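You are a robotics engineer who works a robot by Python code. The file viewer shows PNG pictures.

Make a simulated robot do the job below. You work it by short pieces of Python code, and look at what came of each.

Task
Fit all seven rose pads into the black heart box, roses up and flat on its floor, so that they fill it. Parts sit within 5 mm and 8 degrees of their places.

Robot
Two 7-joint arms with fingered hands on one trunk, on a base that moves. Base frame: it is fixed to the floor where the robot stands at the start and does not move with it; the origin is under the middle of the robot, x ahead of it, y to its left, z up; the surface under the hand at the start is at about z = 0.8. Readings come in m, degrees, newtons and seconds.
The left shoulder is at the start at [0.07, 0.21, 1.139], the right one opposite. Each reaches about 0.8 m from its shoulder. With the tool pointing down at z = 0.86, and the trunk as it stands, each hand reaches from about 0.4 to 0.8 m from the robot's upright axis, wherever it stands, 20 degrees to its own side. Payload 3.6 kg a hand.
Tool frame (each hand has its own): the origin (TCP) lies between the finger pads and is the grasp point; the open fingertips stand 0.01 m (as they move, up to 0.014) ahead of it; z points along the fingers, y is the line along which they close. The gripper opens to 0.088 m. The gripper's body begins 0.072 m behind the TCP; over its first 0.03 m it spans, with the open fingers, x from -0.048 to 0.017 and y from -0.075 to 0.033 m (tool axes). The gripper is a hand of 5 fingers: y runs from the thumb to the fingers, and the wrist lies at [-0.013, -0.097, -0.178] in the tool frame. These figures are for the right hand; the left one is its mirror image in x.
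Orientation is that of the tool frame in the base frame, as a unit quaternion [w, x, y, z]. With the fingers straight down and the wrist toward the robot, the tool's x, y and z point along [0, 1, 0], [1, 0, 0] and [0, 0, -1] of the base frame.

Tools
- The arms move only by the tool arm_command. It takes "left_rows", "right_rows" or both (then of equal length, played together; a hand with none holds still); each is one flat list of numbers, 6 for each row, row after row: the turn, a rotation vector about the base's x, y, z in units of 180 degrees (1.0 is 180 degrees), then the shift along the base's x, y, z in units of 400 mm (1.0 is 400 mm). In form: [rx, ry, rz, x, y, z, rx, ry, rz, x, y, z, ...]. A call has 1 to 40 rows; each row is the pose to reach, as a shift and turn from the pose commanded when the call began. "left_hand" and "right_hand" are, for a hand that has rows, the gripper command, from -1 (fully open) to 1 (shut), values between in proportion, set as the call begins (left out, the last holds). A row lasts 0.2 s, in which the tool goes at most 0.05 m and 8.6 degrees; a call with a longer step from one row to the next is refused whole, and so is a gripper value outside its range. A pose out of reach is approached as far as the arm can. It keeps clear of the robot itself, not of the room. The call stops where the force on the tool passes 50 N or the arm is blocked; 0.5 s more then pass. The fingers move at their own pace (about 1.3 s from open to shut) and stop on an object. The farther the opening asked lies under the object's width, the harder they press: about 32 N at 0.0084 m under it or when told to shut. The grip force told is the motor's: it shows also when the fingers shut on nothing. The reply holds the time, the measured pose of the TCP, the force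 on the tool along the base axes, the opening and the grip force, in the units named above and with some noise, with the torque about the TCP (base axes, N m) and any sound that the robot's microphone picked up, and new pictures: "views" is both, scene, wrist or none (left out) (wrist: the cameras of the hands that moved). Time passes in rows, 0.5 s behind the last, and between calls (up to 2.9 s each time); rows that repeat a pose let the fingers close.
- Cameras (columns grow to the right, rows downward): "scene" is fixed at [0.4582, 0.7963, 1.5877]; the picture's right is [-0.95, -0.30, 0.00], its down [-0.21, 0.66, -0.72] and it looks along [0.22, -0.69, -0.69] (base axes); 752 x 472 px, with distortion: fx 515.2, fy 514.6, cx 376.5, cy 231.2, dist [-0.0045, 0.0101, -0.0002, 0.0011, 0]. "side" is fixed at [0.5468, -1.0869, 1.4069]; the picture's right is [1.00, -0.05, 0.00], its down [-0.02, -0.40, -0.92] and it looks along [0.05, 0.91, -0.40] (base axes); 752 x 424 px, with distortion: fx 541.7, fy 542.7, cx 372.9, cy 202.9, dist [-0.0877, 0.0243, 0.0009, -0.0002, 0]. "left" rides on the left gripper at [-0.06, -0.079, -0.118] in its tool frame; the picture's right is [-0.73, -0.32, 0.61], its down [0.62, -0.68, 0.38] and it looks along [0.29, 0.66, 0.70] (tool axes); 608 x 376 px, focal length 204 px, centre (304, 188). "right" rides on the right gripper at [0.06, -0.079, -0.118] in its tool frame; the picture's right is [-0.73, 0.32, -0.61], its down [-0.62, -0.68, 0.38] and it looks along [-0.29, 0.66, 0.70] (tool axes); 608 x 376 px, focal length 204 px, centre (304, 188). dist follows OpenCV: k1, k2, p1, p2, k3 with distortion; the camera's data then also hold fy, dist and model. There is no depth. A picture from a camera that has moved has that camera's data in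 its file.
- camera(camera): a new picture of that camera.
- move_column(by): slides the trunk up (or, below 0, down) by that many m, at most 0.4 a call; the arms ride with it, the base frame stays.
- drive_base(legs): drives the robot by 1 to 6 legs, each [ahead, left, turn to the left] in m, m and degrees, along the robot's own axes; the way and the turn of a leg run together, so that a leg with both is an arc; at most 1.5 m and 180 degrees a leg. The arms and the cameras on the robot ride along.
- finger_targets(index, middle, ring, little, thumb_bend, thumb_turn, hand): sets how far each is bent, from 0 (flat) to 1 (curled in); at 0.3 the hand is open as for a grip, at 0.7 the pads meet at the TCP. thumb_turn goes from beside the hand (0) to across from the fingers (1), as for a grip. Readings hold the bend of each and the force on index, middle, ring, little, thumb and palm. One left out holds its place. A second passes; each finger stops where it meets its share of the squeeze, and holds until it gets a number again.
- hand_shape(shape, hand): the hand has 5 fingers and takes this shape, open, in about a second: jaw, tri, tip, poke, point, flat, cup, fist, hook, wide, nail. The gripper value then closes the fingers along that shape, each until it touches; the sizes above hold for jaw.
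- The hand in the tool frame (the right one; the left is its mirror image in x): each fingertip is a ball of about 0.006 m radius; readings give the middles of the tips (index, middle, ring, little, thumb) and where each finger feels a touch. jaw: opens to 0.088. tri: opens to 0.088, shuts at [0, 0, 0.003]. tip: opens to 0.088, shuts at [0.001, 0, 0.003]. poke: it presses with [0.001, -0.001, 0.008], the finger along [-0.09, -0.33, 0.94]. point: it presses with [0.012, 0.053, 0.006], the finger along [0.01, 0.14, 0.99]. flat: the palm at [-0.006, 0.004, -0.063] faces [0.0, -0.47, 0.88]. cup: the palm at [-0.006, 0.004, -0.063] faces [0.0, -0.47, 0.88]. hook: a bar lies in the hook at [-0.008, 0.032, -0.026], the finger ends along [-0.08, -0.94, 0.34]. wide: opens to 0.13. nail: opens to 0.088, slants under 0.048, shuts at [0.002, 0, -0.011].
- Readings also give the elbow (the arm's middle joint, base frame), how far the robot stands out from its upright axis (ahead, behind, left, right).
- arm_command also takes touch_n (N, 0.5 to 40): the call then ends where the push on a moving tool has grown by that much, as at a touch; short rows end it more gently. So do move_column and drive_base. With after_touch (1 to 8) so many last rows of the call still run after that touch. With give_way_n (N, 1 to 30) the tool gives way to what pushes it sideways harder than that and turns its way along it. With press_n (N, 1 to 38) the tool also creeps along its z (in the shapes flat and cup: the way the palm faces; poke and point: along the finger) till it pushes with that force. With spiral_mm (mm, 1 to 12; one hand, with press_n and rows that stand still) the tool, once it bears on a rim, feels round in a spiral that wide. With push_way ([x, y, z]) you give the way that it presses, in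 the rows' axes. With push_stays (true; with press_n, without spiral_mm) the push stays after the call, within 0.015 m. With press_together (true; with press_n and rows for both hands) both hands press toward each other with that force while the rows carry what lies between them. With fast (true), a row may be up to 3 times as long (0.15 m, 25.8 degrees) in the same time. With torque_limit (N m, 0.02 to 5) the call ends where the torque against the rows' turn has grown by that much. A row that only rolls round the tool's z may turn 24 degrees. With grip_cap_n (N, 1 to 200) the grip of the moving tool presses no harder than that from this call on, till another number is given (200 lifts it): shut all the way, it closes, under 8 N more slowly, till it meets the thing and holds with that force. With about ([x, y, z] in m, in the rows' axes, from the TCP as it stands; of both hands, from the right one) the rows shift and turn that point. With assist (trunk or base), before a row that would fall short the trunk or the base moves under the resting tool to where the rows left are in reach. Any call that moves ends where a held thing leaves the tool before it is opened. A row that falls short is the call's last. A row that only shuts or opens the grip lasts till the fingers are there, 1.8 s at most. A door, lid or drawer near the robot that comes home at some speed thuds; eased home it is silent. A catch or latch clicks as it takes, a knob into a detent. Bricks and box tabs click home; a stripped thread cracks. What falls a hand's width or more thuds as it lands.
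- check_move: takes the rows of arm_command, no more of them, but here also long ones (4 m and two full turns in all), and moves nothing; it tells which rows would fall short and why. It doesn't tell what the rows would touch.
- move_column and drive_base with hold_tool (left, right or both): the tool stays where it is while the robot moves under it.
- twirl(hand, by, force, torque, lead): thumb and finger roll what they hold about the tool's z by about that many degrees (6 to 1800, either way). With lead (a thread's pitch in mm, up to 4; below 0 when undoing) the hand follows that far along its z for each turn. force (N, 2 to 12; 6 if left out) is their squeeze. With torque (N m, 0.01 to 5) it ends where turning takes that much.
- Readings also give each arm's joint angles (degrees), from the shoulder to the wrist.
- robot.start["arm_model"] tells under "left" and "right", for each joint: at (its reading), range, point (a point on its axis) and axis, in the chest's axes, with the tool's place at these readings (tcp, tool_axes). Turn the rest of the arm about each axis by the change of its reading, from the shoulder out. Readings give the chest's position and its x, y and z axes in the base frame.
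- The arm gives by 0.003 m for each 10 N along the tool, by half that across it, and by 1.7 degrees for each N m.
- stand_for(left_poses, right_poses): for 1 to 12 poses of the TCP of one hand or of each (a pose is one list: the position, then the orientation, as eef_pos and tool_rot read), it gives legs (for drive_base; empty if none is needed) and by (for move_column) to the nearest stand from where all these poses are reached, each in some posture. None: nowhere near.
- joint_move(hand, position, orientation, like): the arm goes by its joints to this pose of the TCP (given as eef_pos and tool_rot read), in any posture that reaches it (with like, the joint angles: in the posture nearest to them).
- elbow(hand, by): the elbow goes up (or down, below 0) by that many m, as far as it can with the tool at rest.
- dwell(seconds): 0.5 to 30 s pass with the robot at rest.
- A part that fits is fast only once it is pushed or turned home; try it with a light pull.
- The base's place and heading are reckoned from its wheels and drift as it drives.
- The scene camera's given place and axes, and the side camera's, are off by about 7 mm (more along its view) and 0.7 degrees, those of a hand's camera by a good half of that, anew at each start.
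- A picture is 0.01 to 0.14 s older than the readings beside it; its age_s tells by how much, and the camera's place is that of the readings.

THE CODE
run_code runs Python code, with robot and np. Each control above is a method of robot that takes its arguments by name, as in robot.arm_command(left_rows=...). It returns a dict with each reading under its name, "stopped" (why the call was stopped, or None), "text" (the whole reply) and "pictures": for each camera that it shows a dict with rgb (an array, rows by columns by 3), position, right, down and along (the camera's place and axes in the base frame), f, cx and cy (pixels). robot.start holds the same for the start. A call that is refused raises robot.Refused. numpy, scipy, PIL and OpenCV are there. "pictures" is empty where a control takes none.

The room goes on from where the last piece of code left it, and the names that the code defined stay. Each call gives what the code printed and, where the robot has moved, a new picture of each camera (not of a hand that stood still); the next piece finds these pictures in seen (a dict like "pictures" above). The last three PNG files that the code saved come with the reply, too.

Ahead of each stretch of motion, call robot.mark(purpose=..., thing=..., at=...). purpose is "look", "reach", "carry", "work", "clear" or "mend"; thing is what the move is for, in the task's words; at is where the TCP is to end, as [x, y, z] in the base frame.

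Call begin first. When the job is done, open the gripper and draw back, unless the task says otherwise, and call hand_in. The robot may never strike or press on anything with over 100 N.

Request:
begin()

```text
The code runs in /workdir/runs/start0.
t: 0.0
left_eef_pos: [0.489, 0.2884, 1.0524]
left_tool_rot: [-0.001, 0.707, 0.707, 0.0]
left_ft_force: [0.3, 0.6, 1.0]
left_ft_torque: [-0.03, 0.0, -0.02]
left_gripper_width: 0.0876
left_grasp_force: 0.0
left_shape: jaw
left_bend: [0.3, 0.3, 0.3, 0.3, 0.3, 0.97]
left_finger forces: [0.1, 0.0, 0.0, 0.0, 0.0, 0.0]
left_fingertips: [[-0.005, 0.0493, 0.0013], [0.0091, 0.0499, 0.0028], [0.0229, 0.0503, -0.0003], [0.0355, 0.0477, -0.0156], [-0.0004, -0.0504, 0.0012]]
left_joint angles: [89.9, 72.8, -71.4, 121.0, 72.0, -80.9, 47.9]
left_elbow: [0.1854, 0.4936, 1.1495]
right_eef_pos: [0.523, -0.2175, 1.1067]
right_tool_rot: [-0.001, 0.707, 0.707, -0.001]
right_ft_force: [0.0, -0.1, 0.5]
right_ft_torque: [-0.04, 0.03, -0.01]
right_gripper_width: 0.0877
right_grasp_force: 0.1
right_shape: jaw
right_bend: [0.3, 0.3, 0.3, 0.3, 0.3, 0.97]
right_finger forces: [0.0, 0.0, 0.1, 0.1, 0.0, 0.0]
right_fingertips: [[0.0061, 0.0486, 0.0015], [-0.009, 0.0497, 0.0031], [-0.0223, 0.0498, -0.0003], [-0.0363, 0.048, -0.0155], [-0.0002, -0.05, 0.001]]
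right_joint angles: [113.5, 57.0, -91.4, 111.7, -101.7, 80.9, -124.3]
right_elbow: [0.2488, -0.4539, 1.2138]
trunk travel left (down, up): [-0.675, 0.265]
robot x, y, heading: [0.0049, 0.0021, 0.1]
stands out: [0.588, 0.267, 0.565, 0.517]
chest position: [0.0025, 0.0002, 1.1395]
chest axes: [[1.0, 0.0, -0.0025], [0.0, 1.0, -0.0003], [0.0025, 0.0003, 1.0]]
at 0 s; pictures: scene, right, left, side
```

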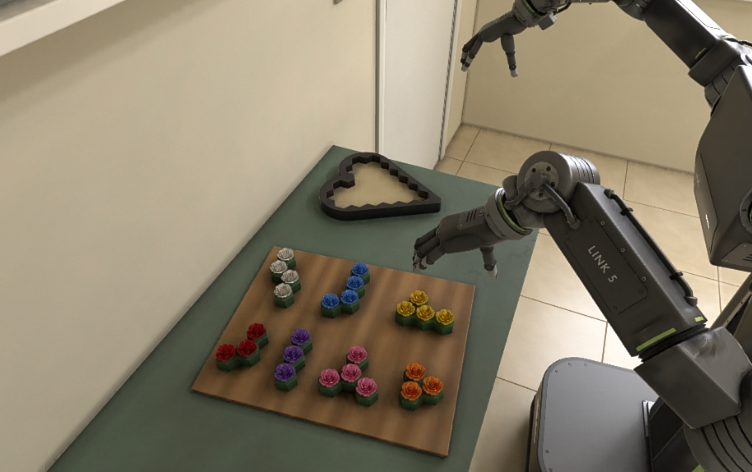

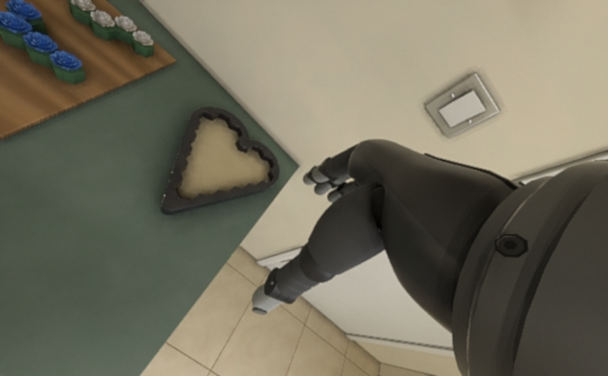

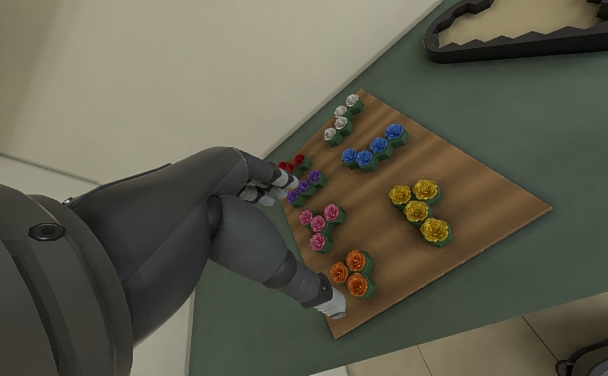

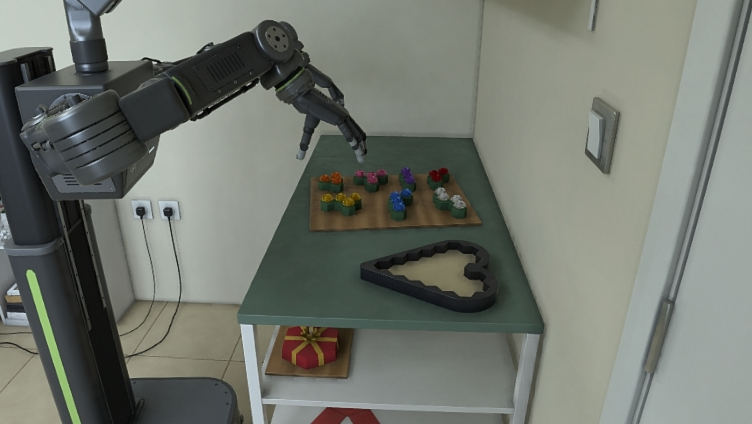

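```python
import numpy as np, cv2, os
from PIL import Image
print(os.getcwd())
print(robot.start.keys())
P0 = robot.start['pictures']
for k,v in P0.items():
    print(k, {a:(b if a!='rgb' else b.shape) for a,b in v.items()})
def crop(pic, box, s, name):
    im = Image.fromarray(np.asarray(pic['rgb'] if isinstance(pic,dict) else pic).astype(np.uint8)).crop(box)
    im = im.resize((im.width*s, im.height*s), Image.BICUBIC)
    im.save(name)
crop(P0['scene'], (180,230,490,470), 4, 'a.png')
crop(P0['scene'], (300,135,460,235), 8, 'b.png')
crop(P0['side'], (290,150,520,325), 6, 'c.png')
print(robot.start['arm_model'])
```

```text
/workdir/runs/start0
dict_keys(['stopped', 'text', 't', 'left_eef_pos', 'left_tool_rot', 'left_ft_force', 'left_ft_torque', 'left_gripper_width', 'left_grasp_force', 'left_shape', 'left_bend', 'left_finger forces', 'left_fingertips', 'left_joint angles', 'left_elbow', 'right_eef_pos', 'right_tool_rot', 'right_ft_force', 'right_ft_torque', 'right_gripper_width', 'right_grasp_force', 'right_shape', 'right_bend', 'right_finger forces', 'right_fingertips', 'right_joint angles', 'right_elbow', 'trunk travel left (down, up)', 'robot x, y, heading', 'stands out', 'chest position', 'chest axes', 'pictures', 'arm_model'])
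scene {'position': array([0.4582, 0.7963, 1.5877]), 'right': array([-0.9534, -0.3018,  0.    ]), 'down': array([-0.2084,  0.6583, -0.7233]), 'along': array([ 0.2183, -0.6896, -0.6905]), 'f': 515.2, 'cx': 376.5, 'cy': 231.2, 'fy': 514.6, 'dist': array([-0.0045,  0.0101, -0.0002,  0.0011,  0.    ]), 'model': 'radial', 'age_s': 0.085, 'rgb': (472, 752, 3)}
right {'position': array([ 0.4442, -0.1573,  1.2252]), 'right': array([ 0.3237, -0.7259,  0.6069]), 'down': array([-0.6812, -0.624 , -0.3831]), 'along': array([ 0.6567, -0.2894, -0.6963]), 'f': 204.1, 'cx': 304.0, 'cy': 188.0, 'age_s': 0.092, 'rgb': (376, 608, 3)}
left {'position': array([0.4099, 0.2293, 1.1709]), 'right': array([-0.3245, -0.7256, -0.6067]), 'down': array([-0.6815,  0.6242, -0.3821]), 'along': array([ 0.656 ,  0.2896, -0.6971]), 'f': 204.1, 'cx': 304.0, 'cy': 188.0, 'age_s': 0.106, 'rgb': (376, 608, 3)}
side {'position': array([ 0.5468, -1.0869,  1.4069]), 'right': array([ 0.9986, -0.0537,  0.    ]), 'down': array([-0.0216, -0.4025, -0.9151]), 'along': array([ 0.0491,  0.9138, -0.4031]), 'f': 541.7, 'cx': 372.9, 'cy': 202.9, 'fy': 542.7, 'dist': array([-0.0877,  0.0243,  0.0009, -0.0002,  0.    ]), 'model': 'radial', 'age_s': 0.108, 'rgb': (424, 752, 3)}
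{'left': {'at': [89.9, 72.77, -71.41, 121.03, 72.04, -80.86, 47.93], 'range': [[-66.0, 170.0], [-23.0, 147.0], [-147.0, 147.0], [2.0, 144.0], [-164.0, 164.0], [-81.0, 81.0], [-172.0, 172.0]], 'point': [[0.0672, 0.1421, 0.0004], [0.0672, 0.21, 0.0004], [0.0944, 0.2979, 0.0004], [0.1844, 0.4948, 0.0098], [0.2634, 0.4461, 0.0401], [0.3868, 0.301, 0.0942], [0.42, 0.301, 0.0504]], 'axis': [[0.0, -1.0, -0.0003], [-0.0007, -0.0003, 1.0], [-0.2961, -0.9551, -0.0005], [0.3051, -0.0941, -0.9476], [-0.6229, 0.7329, -0.2734], [-0.5911, -0.67, -0.4492], [-0.6049, -0.0003, 0.7963]], 'slides': [False, False, False, False, False, False, False], 'tcp': [0.4843, 0.2885, -0.0832], 'tool_axes': [[0.0, 1.0, 0.0003], [1.0, 0.0, 0.0039], [0.0039, 0.0003, -1.0]]}, 'right': {'at': [113.49, 57.03, -91.39, 111.71, -101.69, 80.91, -124.33], 'range': [[-66.0, 170.0], [-23.0, 147.0], [-147.0, 147.0], [2.0, 144.0], [-164.0, 164.0], [-81.0, 81.0], [-172.0, 172.0]], 'point': [[0.0672, -0.1427, 0.0003], [0.0672, -0.2106, 0.0003], [0.1131, -0.2878, 0.0203], [0.2428, -0.4521, 0.0763], [0.3148, -0.3929, 0.1052], [0.4214, -0.2314, 0.1471], [0.4547, -0.2314, 0.1033]], 'axis': [[0.0, -1.0, -0.0003], [0.4009, 0.0002, -0.9161], [0.4986, -0.839, 0.218], [-0.3822, 0.0129, 0.924], [0.5384, 0.8157, 0.2113], [-0.6579, 0.5636, -0.4994], [0.6049, 0.0006, -0.7963]], 'slides': [False, False, False, False, False, False, False], 'tcp': [0.519, -0.2187, -0.0304], 'tool_axes': [[-0.0006, 1.0, 0.0003], [1.0, 0.0006, 0.0039], [0.0039, 0.0003, -1.0]]}}
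at 0 s; pictures: a.png, b.png, c.png
```

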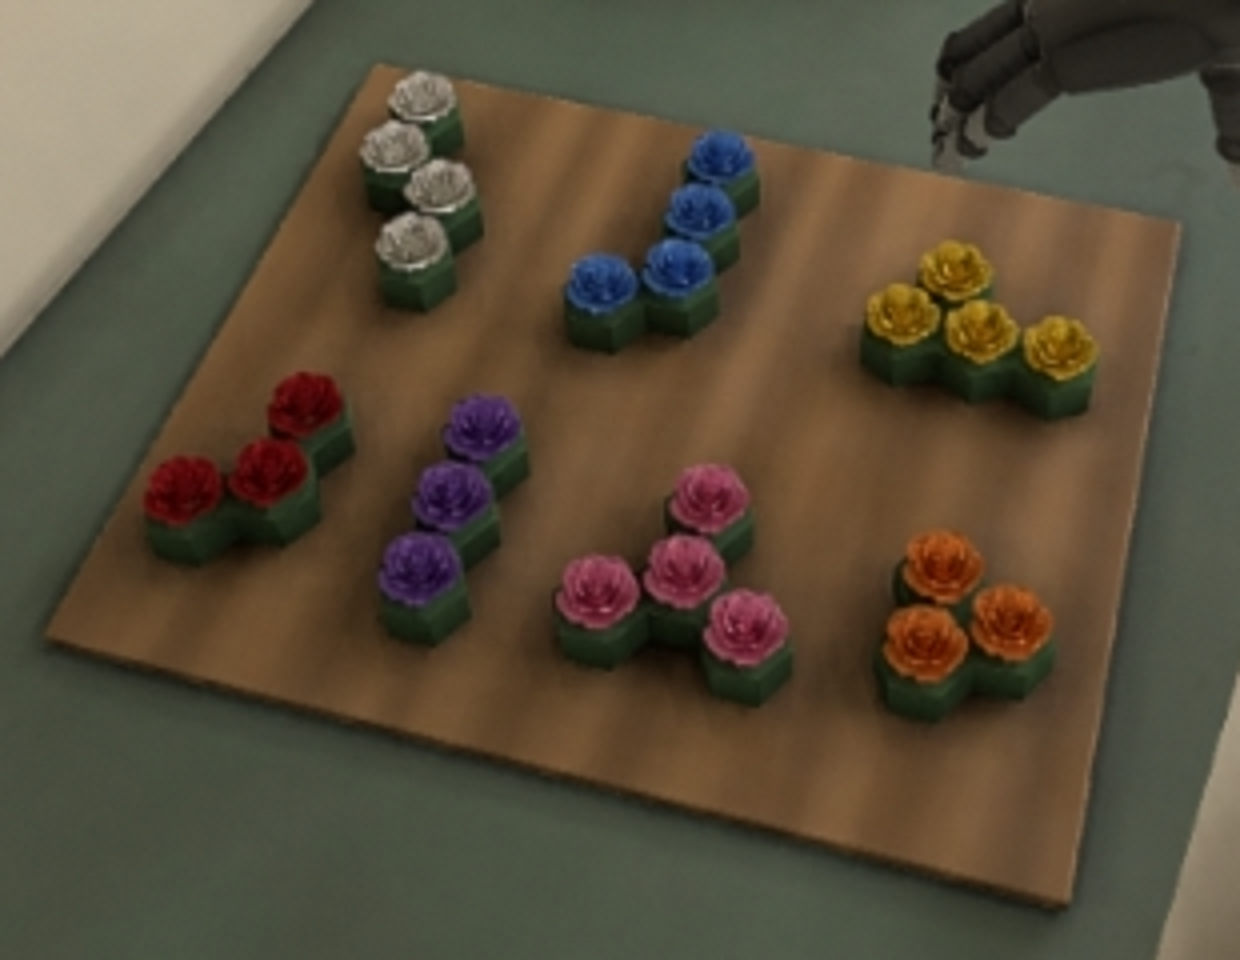

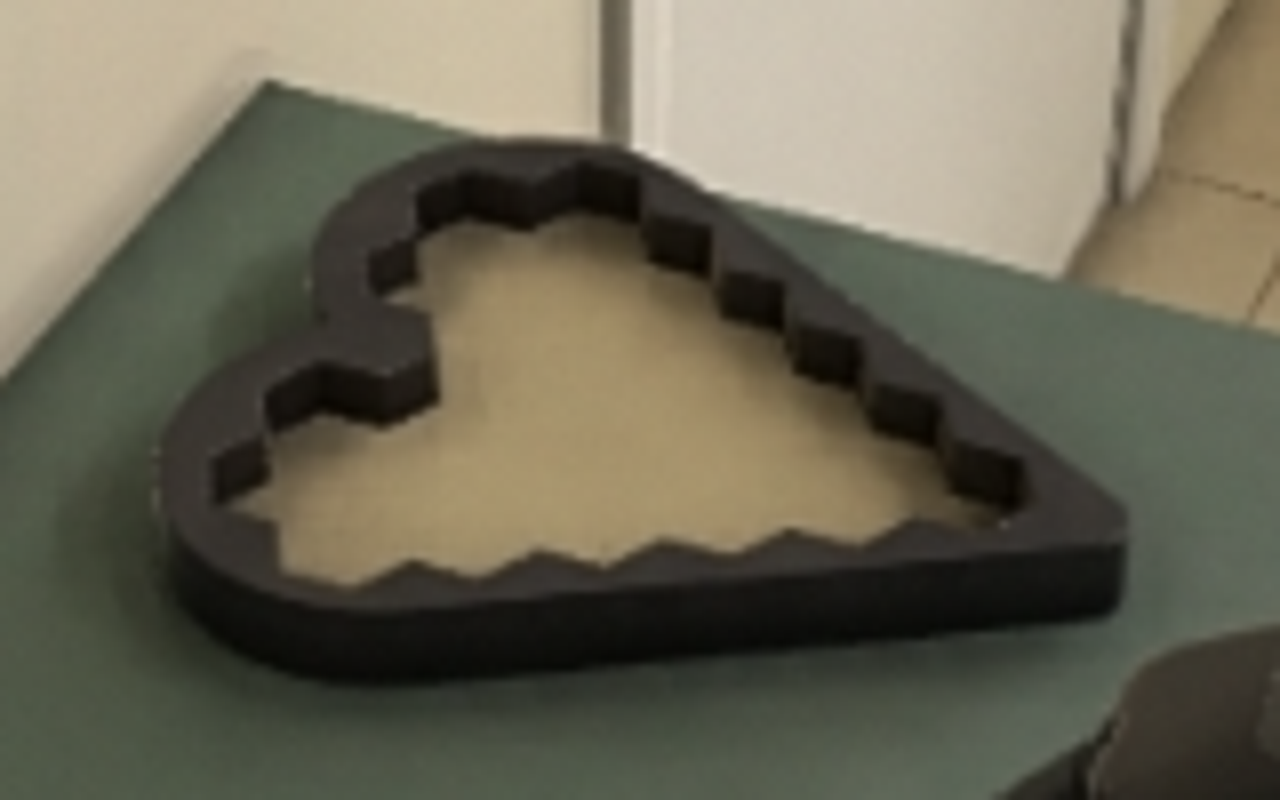

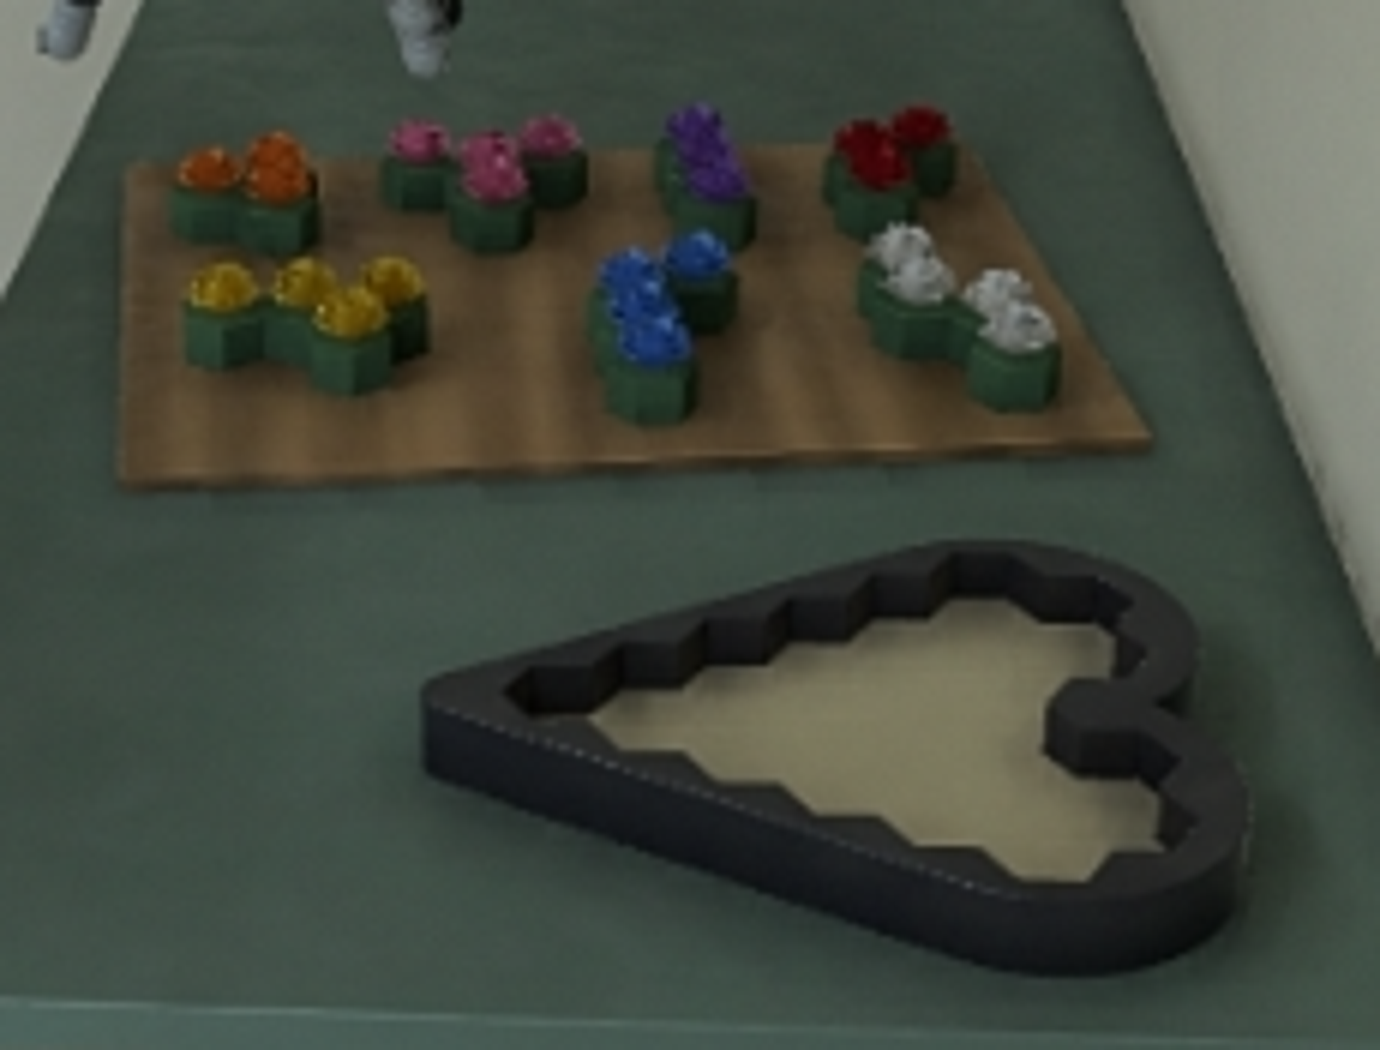

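```python
def grab(cam, n=6):
    ps=[robot.camera(camera=cam)['pictures'][cam] for _ in range(n)]
    p=dict(ps[-1]); p['rgb']=np.mean([q['rgb'].astype(float) for q in ps],0)
    for k in ['position','right','down','along']:
        p[k]=np.mean([q[k] for q in ps],0)
    return p
A0={c:grab(c,8) for c in ['scene','side','left','right']}
import pickle
pickle.dump(A0,open('A0.pkl','wb'))
def crop(pic, box, s, name, gain=1.0, gamma=1.0):
    a=np.asarray(pic['rgb'] if isinstance(pic,dict) else pic).astype(float)
    a=np.clip(255*(a*gain/255)**gamma,0,255).astype(np.uint8)
    im = Image.fromarray(a).crop(box)
    im = im.resize((im.width*s, im.height*s), Image.BICUBIC)
    if name: im.save(name)
    return im
crop(A0['right'], (0,0,320,240), 4, 'a.png',gamma=0.7)
crop(A0['left'], (260,0,608,350), 4, 'b.png',gamma=0.7)
for k,v in A0.items():
    print(k, {a:(b if a!='rgb' else b.shape) for a,b in v.items()})
```

```text
scene {'position': array([0.4582, 0.7963, 1.5877]), 'right': array([-0.9534, -0.3018,  0.    ]), 'down': array([-0.2084,  0.6583, -0.7233]), 'along': array([ 0.2183, -0.6896, -0.6905]), 'f': 515.2, 'cx': 376.5, 'cy': 231.2, 'fy': 514.6, 'dist': array([-0.0045,  0.0101, -0.0002,  0.0011,  0.    ]), 'model': 'radial', 'age_s': 0.085, 'rgb': (472, 752, 3)}
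side {'position': array([ 0.5468, -1.0869,  1.4069]), 'right': array([ 0.9986, -0.0537,  0.    ]), 'down': array([-0.0216, -0.4025, -0.9151]), 'along': array([ 0.0491,  0.9138, -0.4031]), 'f': 541.7, 'cx': 372.9, 'cy': 202.9, 'fy': 542.7, 'dist': array([-0.0877,  0.0243,  0.0009, -0.0002,  0.    ]), 'model': 'radial', 'age_s': 0.108, 'rgb': (424, 752, 3)}
left {'position': array([0.4099, 0.2293, 1.1709]), 'right': array([-0.3245, -0.7256, -0.6067]), 'down': array([-0.6815,  0.6242, -0.3821]), 'along': array([ 0.656 ,  0.2896, -0.6971]), 'f': 204.1, 'cx': 304.0, 'cy': 188.0, 'age_s': 0.106, 'rgb': (376, 608, 3)}
right {'position': array([ 0.4442, -0.1573,  1.2252]), 'right': array([ 0.3237, -0.7259,  0.6069]), 'down': array([-0.6812, -0.624 , -0.3831]), 'along': array([ 0.6567, -0.2894, -0.6963]), 'f': 204.1, 'cx': 304.0, 'cy': 188.0, 'age_s': 0.092, 'rgb': (376, 608, 3)}
at 0 s; pictures: a.png, b.png
```

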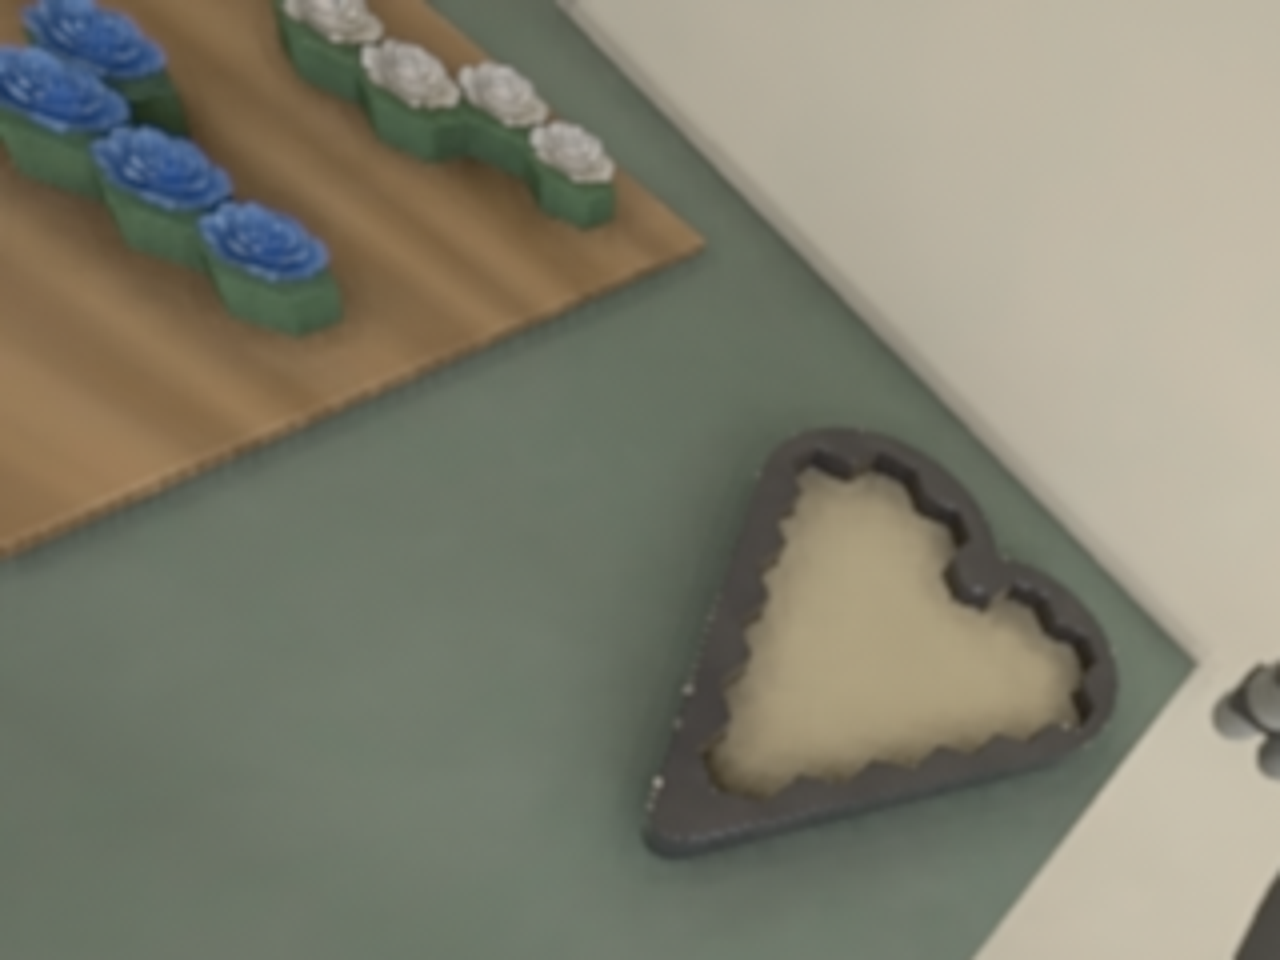

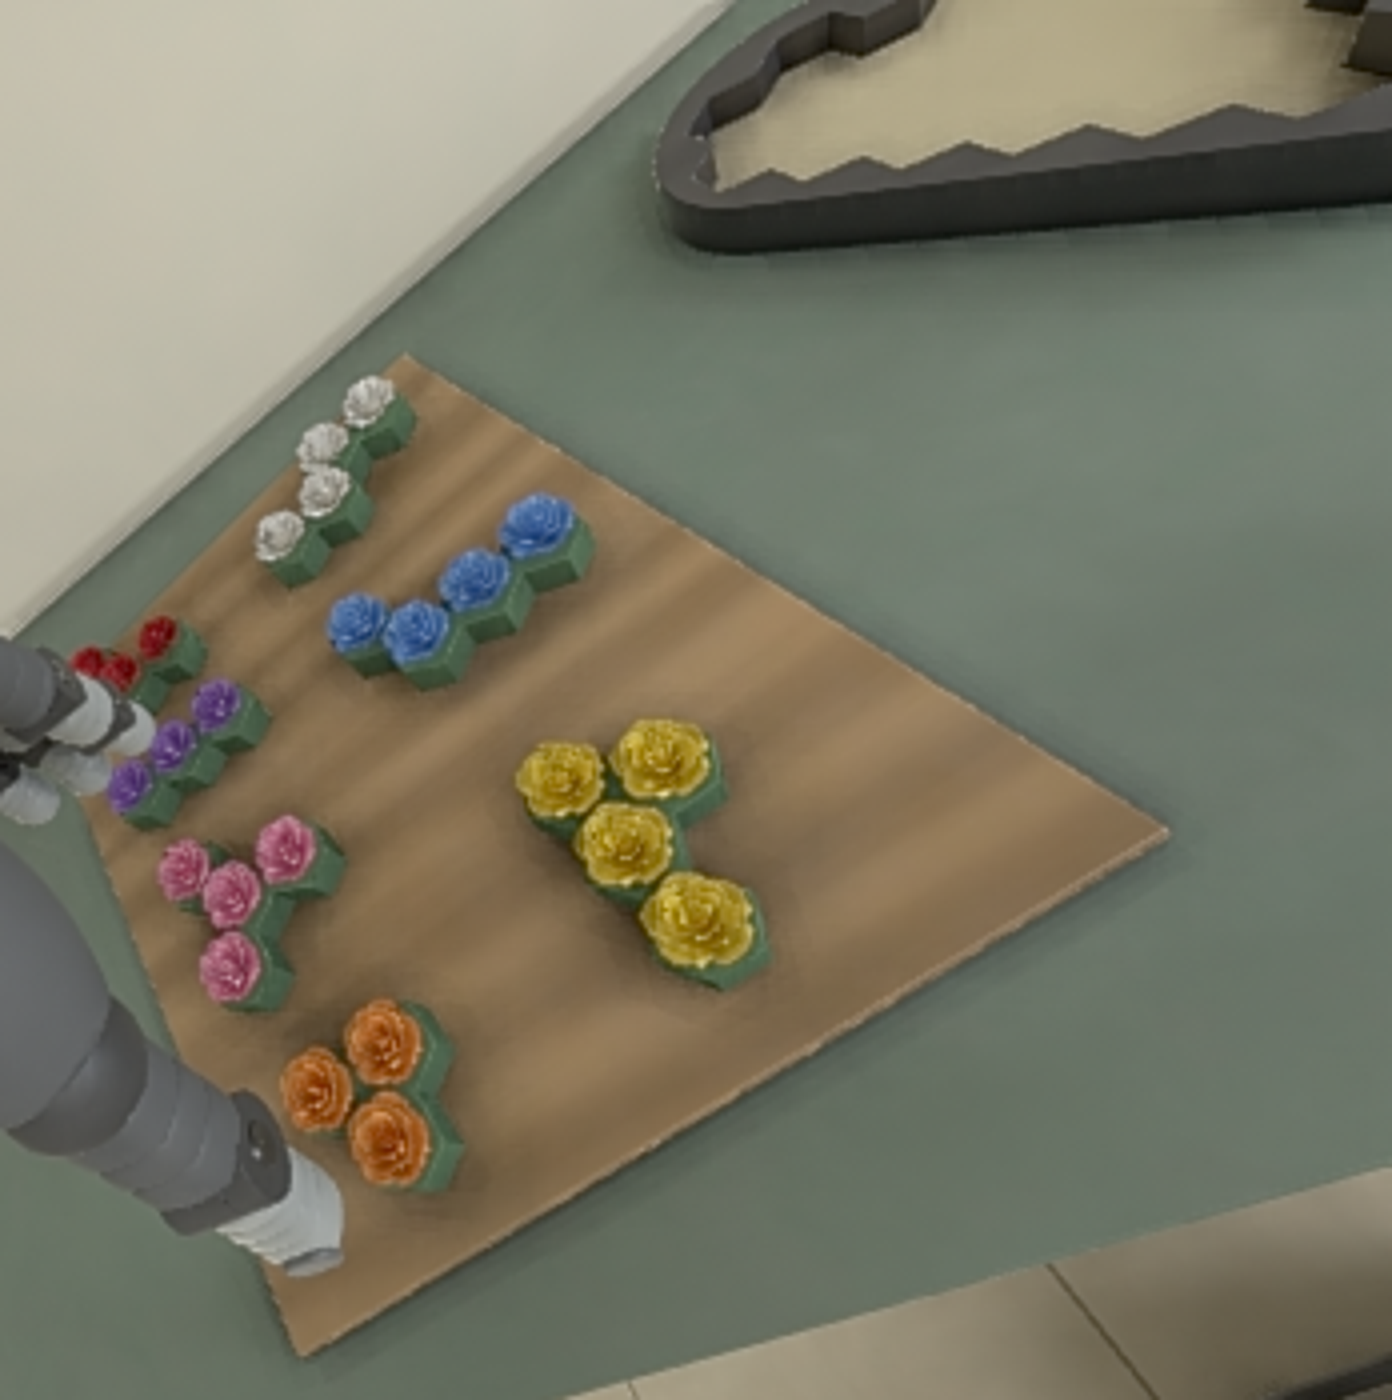

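```python
from scipy.spatial.transform import Rotation as Rot
from scipy.optimize import least_squares
def camR(p): 
    R=np.array([p['right'],p['down'],p['along']],float).T
    U,_,Vt=np.linalg.svd(R); return U@Vt
def proj(p,X,d=None):
    X=np.atleast_2d(X); R=camR(p); c=np.array(p['position'],float)
    if d is not None:
        c=c+R@d[:3]; R=R@Rot.from_rotvec(d[3:]).as_matrix()
    Y=(X-c)@R; x=Y[:,0]/Y[:,2]; y=Y[:,1]/Y[:,2]
    if 'dist' in p:
        k1,k2,p1,p2,k3=p['dist']; r2=x*x+y*y; s=1+k1*r2+k2*r2*r2+k3*r2**3
        x,y=x*s+2*p1*x*y+p2*(r2+2*x*x), y*s+p1*(r2+2*y*y)+2*p2*x*y
    return np.c_[p['f']*x+p['cx'],p.get('fy',p['f'])*y+p['cy']]
def campose(p,d=None):
    R=camR(p); c=np.array(p['position'],float)
    if d is not None:
        c=c+R@d[:3]; R=R@Rot.from_rotvec(d[3:]).as_matrix()
    return c,R
def ray(p,uv,d=None):
    c,R=campose(p,d); uv=np.atleast_2d(np.array(uv,float))
    K=np.array([[p['f'],0,p['cx']],[0,p.get('fy',p['f']),p['cy']],[0,0,1]])
    n=cv2.undistortPoints(uv[:,None,:],K,np.array(p.get('dist',np.zeros(5)),float))[:,0]
    return c,np.c_[n,np.ones(len(n))]@R.T
def onz(p,uv,z,d=None):
    c,r=ray(p,uv,d); return c+r*((z-c[2])/r[:,2])[:,None]
def cv(D,o,s): return {k:np.array(o)+np.array(v)/s for k,v in D.items()}
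obs={}
obs['scene']=cv(dict(B1=(378,65),B2=(1181,223),B3=(1068,903),B4=(46,636),
 w0=(423,97),w1=(395,147),w2=(440,185),w3=(411,241),b0=(721,157),b1=(700,210),b2=(677,266),b3=(601,281),
 y0=(955,270),y1=(902,313),y2=(980,330),y3=(1060,346),r0=(305,404),r1=(268,470),r2=(183,489),
 p0=(483,426),p1=(452,494),p2=(419,567),k0=(709,497),k1=(684,570),k2=(597,590),k3=(746,627),o0=(943,565),o1=(1012,621),o2=(925,644)),(180,230),4)
obs['scene'].update(cv(dict(T1=(266,79)),(300,135),8))
obs['left']=cv(dict(B1=(405,353),B2=(1170,830),B3=(303,1356),w0=(369,401),w1=(323,446),w2=(324,490),w3=(280,536),
 b0=(537,524),b1=(474,578),b2=(415,631),b3=(358,622),y0=(661,758),y1=(561,779),y2=(625,845),y3=(698,918),r0=(157,636),
 p0=(216,703),p1=(173,744),p2=(130,785),k0=(285,849),k1=(231,893),k2=(183,869),k3=(229,967),o0=(383,1041),o1=(389,1138),o2=(316,1089)),(260,0),4)
obs['right']=cv(dict(B1=(708,241),w0=(572,152),w1=(504,94),w2=(410,75),b0=(264,241),b1=(163,168),T1=(1197,661)),(0,0),4)
obs['side']=cv(dict(B1=(1152,437),B2=(119,482),B3=(127,163),w0=(1016,326),y0=(349,314),y3=(223,287),y1=(391,280),b0=(654,342),b3=(696,255),k3=(419,141),k2=(550,136),o1=(210,169),r2=(920,126)),(290,150),6)
names=sorted({k for c in obs for k in obs[c]})
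cams=list(obs)
X0=np.array([onz(A0['scene'],obs['scene'][n],0.83 if n[0].islower() else 0.8)[0] for n in names])
def res(x):
    d=x[:24].reshape(4,6); X=x[24:].reshape(-1,3); r=[]
    for i,c in enumerate(cams):
        ks=list(obs[c]); r+=list(((proj(A0[c],X[[names.index(k) for k in ks]],d[i])-np.array([obs[c][k] for k in ks]))/0.4).ravel())
        s=1 if c in('scene','side') else 0.55
        r+=list(d[i,:3]/(0.005*s))+list(d[i,3:]/np.radians(0.45*s))
    zs=X[[i for i,n in enumerate(names) if n[0].islower()],2]; r+=list((zs-zs.mean())/0.001)
    zs=X[[i for i,n in enumerate(names) if n[0]=='B'],2]; r+=list((zs-zs.mean())/0.0005)
    return np.array(r)
s=least_squares(res,np.r_[np.zeros(24),X0.ravel()],loss='soft_l1')
D=dict(zip(cams,s.x[:24].reshape(4,6))); X=dict(zip(names,s.x[24:].reshape(-1,3)))
np.set_printoptions(precision=4,suppress=True,linewidth=160)
print(s.cost)
for c in cams: print(c,D[c][:3],np.degrees(D[c][3:]))
for n in names: print(n,X[n])
for a,b in ['w0 w1'.split(),'w1 w2'.split(),'w2 w3'.split(),'b0 b2'.split(),'p0 p2'.split(),'y1 y3'.split(),'k0 k1'.split(),'o0 o1'.split()]: print(a,b,np.linalg.norm(X[a]-X[b]))
def ortho(p,d,z,xr,yr,res=0.0005,gamma=0.7):
    xs=np.arange(xr[1],xr[0],-res); ys=np.arange(yr[1],yr[0],-res)
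    XX,YY=np.meshgrid(xs,ys,indexing='ij')
    uv=proj(p,np.c_[XX.ravel(),YY.ravel(),np.full(XX.size,z)],d)-0.5
    im=cv2.remap(np.asarray(p['rgb'],np.float32),uv[:,0].reshape(XX.shape).astype(np.float32),uv[:,1].reshape(XX.shape).astype(np.float32),cv2.INTER_CUBIC)
    return np.clip(255*(np.clip(im,0,255)/255)**gamma,0,255).astype(np.uint8)
Image.fromarray(np.hstack([ortho(A0[c],D[c],0.826,(0.53,0.87),(-0.26,0.04)) for c in ['scene','side','right']])).save('a.png')
Image.fromarray(ortho(A0['scene'],D['scene'],X['w0'][2],(0.40,0.92),(0.05,0.55),0.0005)).save('b.png')
```

```text
15.039166101438685
scene [ 0.0084  0.0023 -0.002 ] [0.3184 0.3995 0.191 ]
left [-0.0011 -0.0001  0.0001] [-0.2425 -0.0228  0.0234]
right [0.0015 0.0006 0.002 ] [-0.0804  0.1159  0.1243]
side [-0.0004 -0.001   0.002 ] [-0.3492  0.0439 -0.0719]
B1 [0.8866 0.1155 0.8077]
B2 [0.4578 0.0989 0.8074]
B3 [0.4434 0.4475 0.8077]
B4 [0.8723 0.4645 0.8076]
T1 [ 0.9048 -0.2894  0.8018]
b0 [0.6798 0.1525 0.84  ]
b1 [0.6787 0.1885 0.8401]
b2 [0.677  0.2249 0.8403]
b3 [0.7075 0.2433 0.8398]
k0 [0.6229 0.3385 0.84  ]
k1 [0.6215 0.3746 0.8401]
k2 [0.6522 0.394  0.8401]
k3 [0.5892 0.3918 0.8401]
o0 [0.5208 0.3408 0.84  ]
o1 [0.4885 0.3574 0.8402]
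o2 [0.5192 0.3773 0.8398]
p0 [0.7284 0.3334 0.84  ]
p1 [0.7271 0.3689 0.8397]
p2 [0.7255 0.4054 0.8397]
r0 [0.8074 0.3461 0.8402]
r1 [0.8067 0.3817 0.84  ]
r2 [0.8366 0.4008 0.8398]
w0 [0.8355 0.1587 0.84  ]
w1 [0.8346 0.1944 0.84  ]
w2 [0.8027 0.2112 0.8401]
w3 [0.8016 0.2472 0.8396]
y0 [0.5527 0.1881 0.8398]
y1 [0.5698 0.2202 0.8402]
y2 [0.5332 0.2189 0.8399]
y3 [0.4976 0.2173 0.8403]
w0 w1 0.03576098835462619
w1 w2 0.03598876248967961
w2 w3 0.036000361253175454
b0 b2 0.07239334448114422
p0 p2 0.07199661682457566
y1 y3 0.0722239078923787
k0 k1 0.03614663458152452
o0 o1 0.03638385848662246
at 0 s; pictures: a.png, b.png
```

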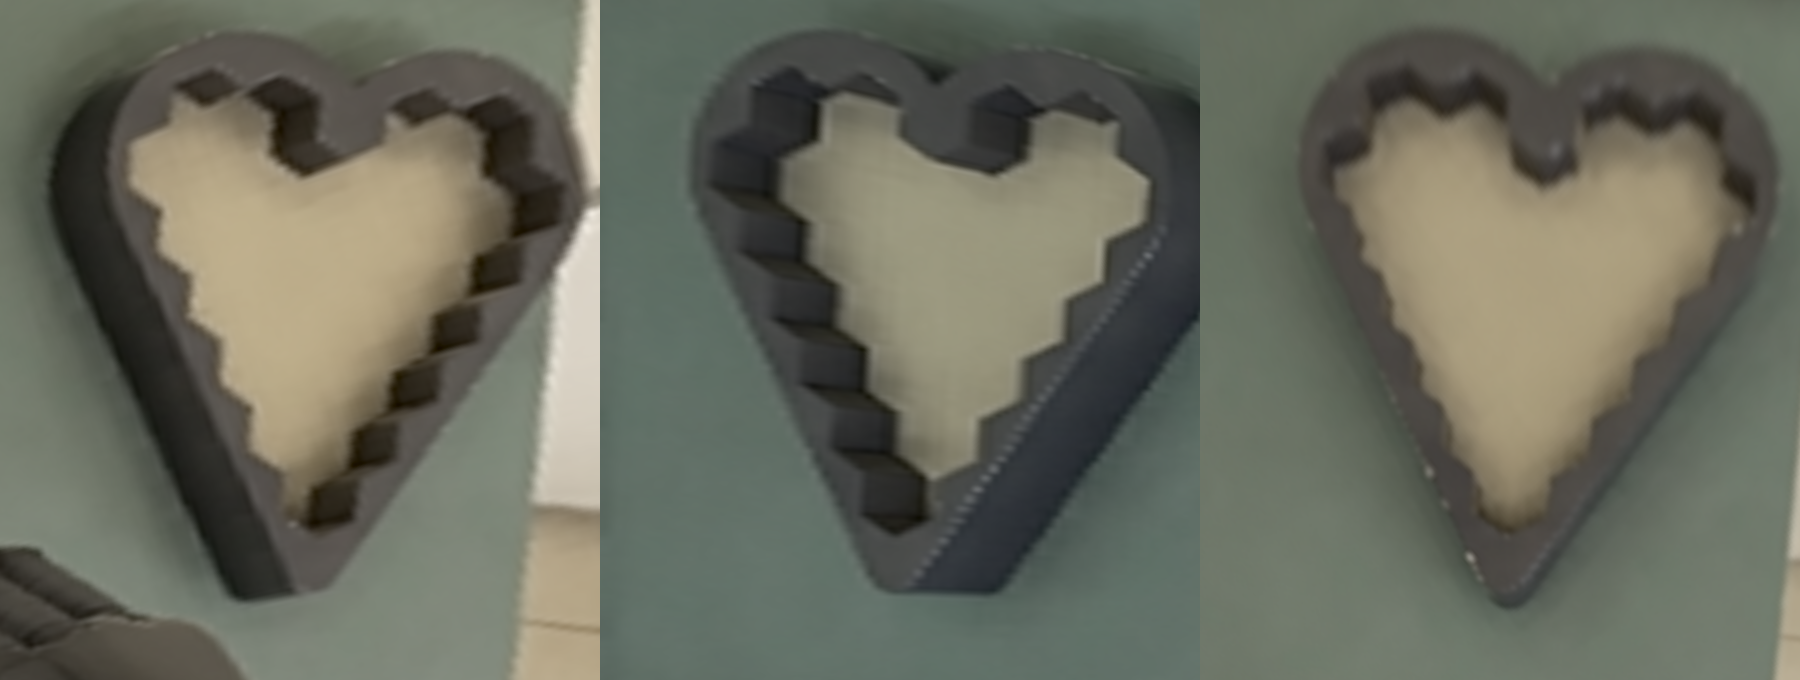

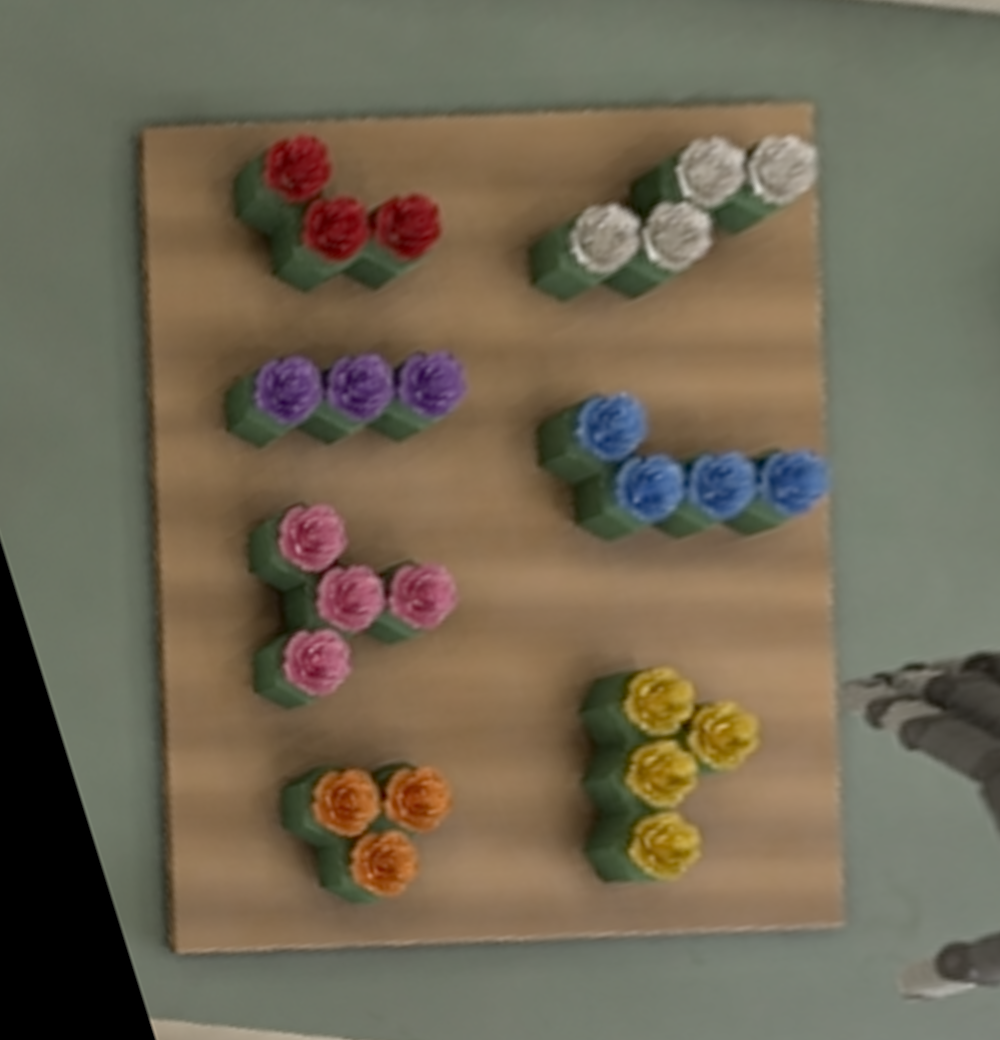

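```python
PITCH=0.036; H3=np.sqrt(3)/2
# box cells in box frame (u along the heart from tip to lobes, v to the left)
cells=[(i,j) for i in range(6) for j in range(i+1)]+[(6,1),(6,2),(6,4),(6,5)]
def cxy(c): return np.array([c[0]*PITCH*H3,(c[1]-c[0]/2)*PITCH])
CXY=np.array([cxy(c) for c in cells])
def R2(a): a=np.radians(a); return np.array([[np.cos(a),-np.sin(a)],[np.sin(a),np.cos(a)]])
pn={'w':4,'b':4,'y':4,'r':3,'p':3,'k':4,'o':3}
PC={}
for k,n in pn.items():
    Q=np.array([X[k+str(i)][:2] for i in range(n)])
    e=Q[1]-Q[0]; th=(np.degrees(np.arctan2(e[1],e[0]))-90+30)%60-30
    if k=='y': th=32
    L=(Q-Q[0])@R2(th)
    i=np.round(L[:,0]/(PITCH*H3)); j=np.round(L[:,1]/PITCH+i/2)
    L=np.array([cxy(c) for c in zip(i,j)]); L-=L.mean(0)
    Qc=Q-Q.mean(0); th=np.degrees(np.arctan2((L[:,0]*Qc[:,1]-L[:,1]*Qc[:,0]).sum(),(L*Qc).sum()))
    PC[k]=dict(L=L,c=Q.mean(0),th=th); print(k,Q.mean(0),round(th,2),np.abs(L@R2(th).T-Qc).max())
plc={}
for k in pn:
    plc[k]=[]; seen_=set()
    for r in [0,60,-60,120,-120,180]:
        L=PC[k]['L']@R2(r).T
        for c in CXY:
            Q=L-L[0]+c; dd=np.linalg.norm(Q[:,None]-CXY[None],axis=2)
            if dd.min(1).max()<1e-4:
                ids=tuple(dd.argmin(1))
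                if frozenset(ids) not in seen_: seen_.add(frozenset(ids)); plc[k].append((r,ids))
sols=[]
def rec(used,left,cur):
    if not left: sols.append(dict(cur)); return
    f=min(set(range(25))-used)
    for k in left:
        for r,ids in plc[k]:
            if f in ids and not used&set(ids): rec(used|set(ids),[q for q in left if q!=k],cur+[(k,(r,ids))])
rec(set(),list(pn),[])
print(len(sols))
def show(s):
    m={}
    for k,(r,ids) in s.items():
        for n,i in enumerate(ids): m[cells[i]]=k+str(n)
    for i in range(6,-1,-1): print('  '*(6-i)+'  '.join(m.get((i,j),'  ') for j in range(i,-1,-1)))
    print({k:v[0] for k,v in s.items()})
for s_ in sols[:30]: show(s_)
```

```text
w [0.8186 0.2029] 1.92 0.0002603754335639488
b [0.6857 0.2023] 2.14 0.00038432292836554013
y [0.5383 0.2112] 32.24 0.00034708792316227
r [0.8169 0.3762] 1.9 0.0003906043960508962
p [0.727  0.3693] 2.23 0.00030759155936871396
k [0.6214 0.3747] 2.16 0.0004410723295069918
o [0.5095 0.3585] 2.73 0.00034721952133651146
1
    r2  w0      k0  o0    
  r1  w1  k2  k1  o2  o1
    r0  w2  b3  k3  y3
      w3  b2  y0  y2
        p2  b1  y1
          p1  b0
            p0
{'p': -60, 'b': -60, 'y': 180, 'w': 60, 'k': 60, 'r': -60, 'o': 60}
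at 0 s; pictures: none, as the robot has not moved
```

```python
SOL=sols[0]
from PIL import ImageDraw
def outline(C,off=0.0):
    """CCW outline of the union of hex cells (vertices along +-x), offset outward by off"""
    Rr=PITCH/np.sqrt(3); E=[]
    for c in C:
        for k in range(6):
            n=np.array([np.cos(np.radians(60*k+30)),np.sin(np.radians(60*k+30))])
            if np.linalg.norm(C-(c+n*PITCH),axis=1).min()>1e-4:
                a=c+Rr*np.array([np.cos(np.radians(60*k)),np.sin(np.radians(60*k))]); b=c+Rr*np.array([np.cos(np.radians(60*k+60)),np.sin(np.radians(60*k+60))])
                E.append((a,b,n))
    o=[E.pop(0)]
    while E:
        i=int(np.argmin([np.linalg.norm(e[0]-o[-1][1]) for e in E])); o.append(E.pop(i))
    return np.array([o[i][0]+off*(o[i][2]+o[i-1][2])/(1+o[i][2]@o[i-1][2]) for i in range(len(o))])
def w3(P2,c,th,z): 
    Q=P2@R2(th).T+c; return np.c_[Q,np.full(len(Q),z)]
def overlay(p,d,box,s,polys,name=None,gamma=0.6,pts=None):
    im=crop(p,box,s,None,gamma=gamma); dr=ImageDraw.Draw(im)
    for P,col in polys:
        uv=(proj(p,P,d)-np.array(box[:2]))*s
        dr.line([tuple(q) for q in np.r_[uv,uv[:1]]],fill=col,width=1)
    if pts is not None:
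        for q in (proj(p,pts,d)-np.array(box[:2]))*s: dr.ellipse([q[0]-2,q[1]-2,q[0]+2,q[1]+2],outline='cyan')
    if name: im.save(name)
    return im
BOX=dict(c=np.array([0.6245,-0.1125]),th=-5.0)
def boxpolys(off=0.001,zt=0.826,zf=0.805): return [(w3(outline(CXY,off),BOX['c'],BOX['th'],zt),'red'),(w3(outline(CXY,off),BOX['c'],BOX['th'],zf),'yellow')]
overlay(A0['scene'],D['scene'],(310,140,450,230),10,boxpolys(),'a.png')
overlay(A0['side'],D['side'],(350,230,510,320),10,boxpolys(),'b.png')
overlay(A0['left'],D['left'],(410,0,608,80),8,boxpolys(),'c.png')
```

```text
at 0 s; pictures: a.png, b.png, c.png
```

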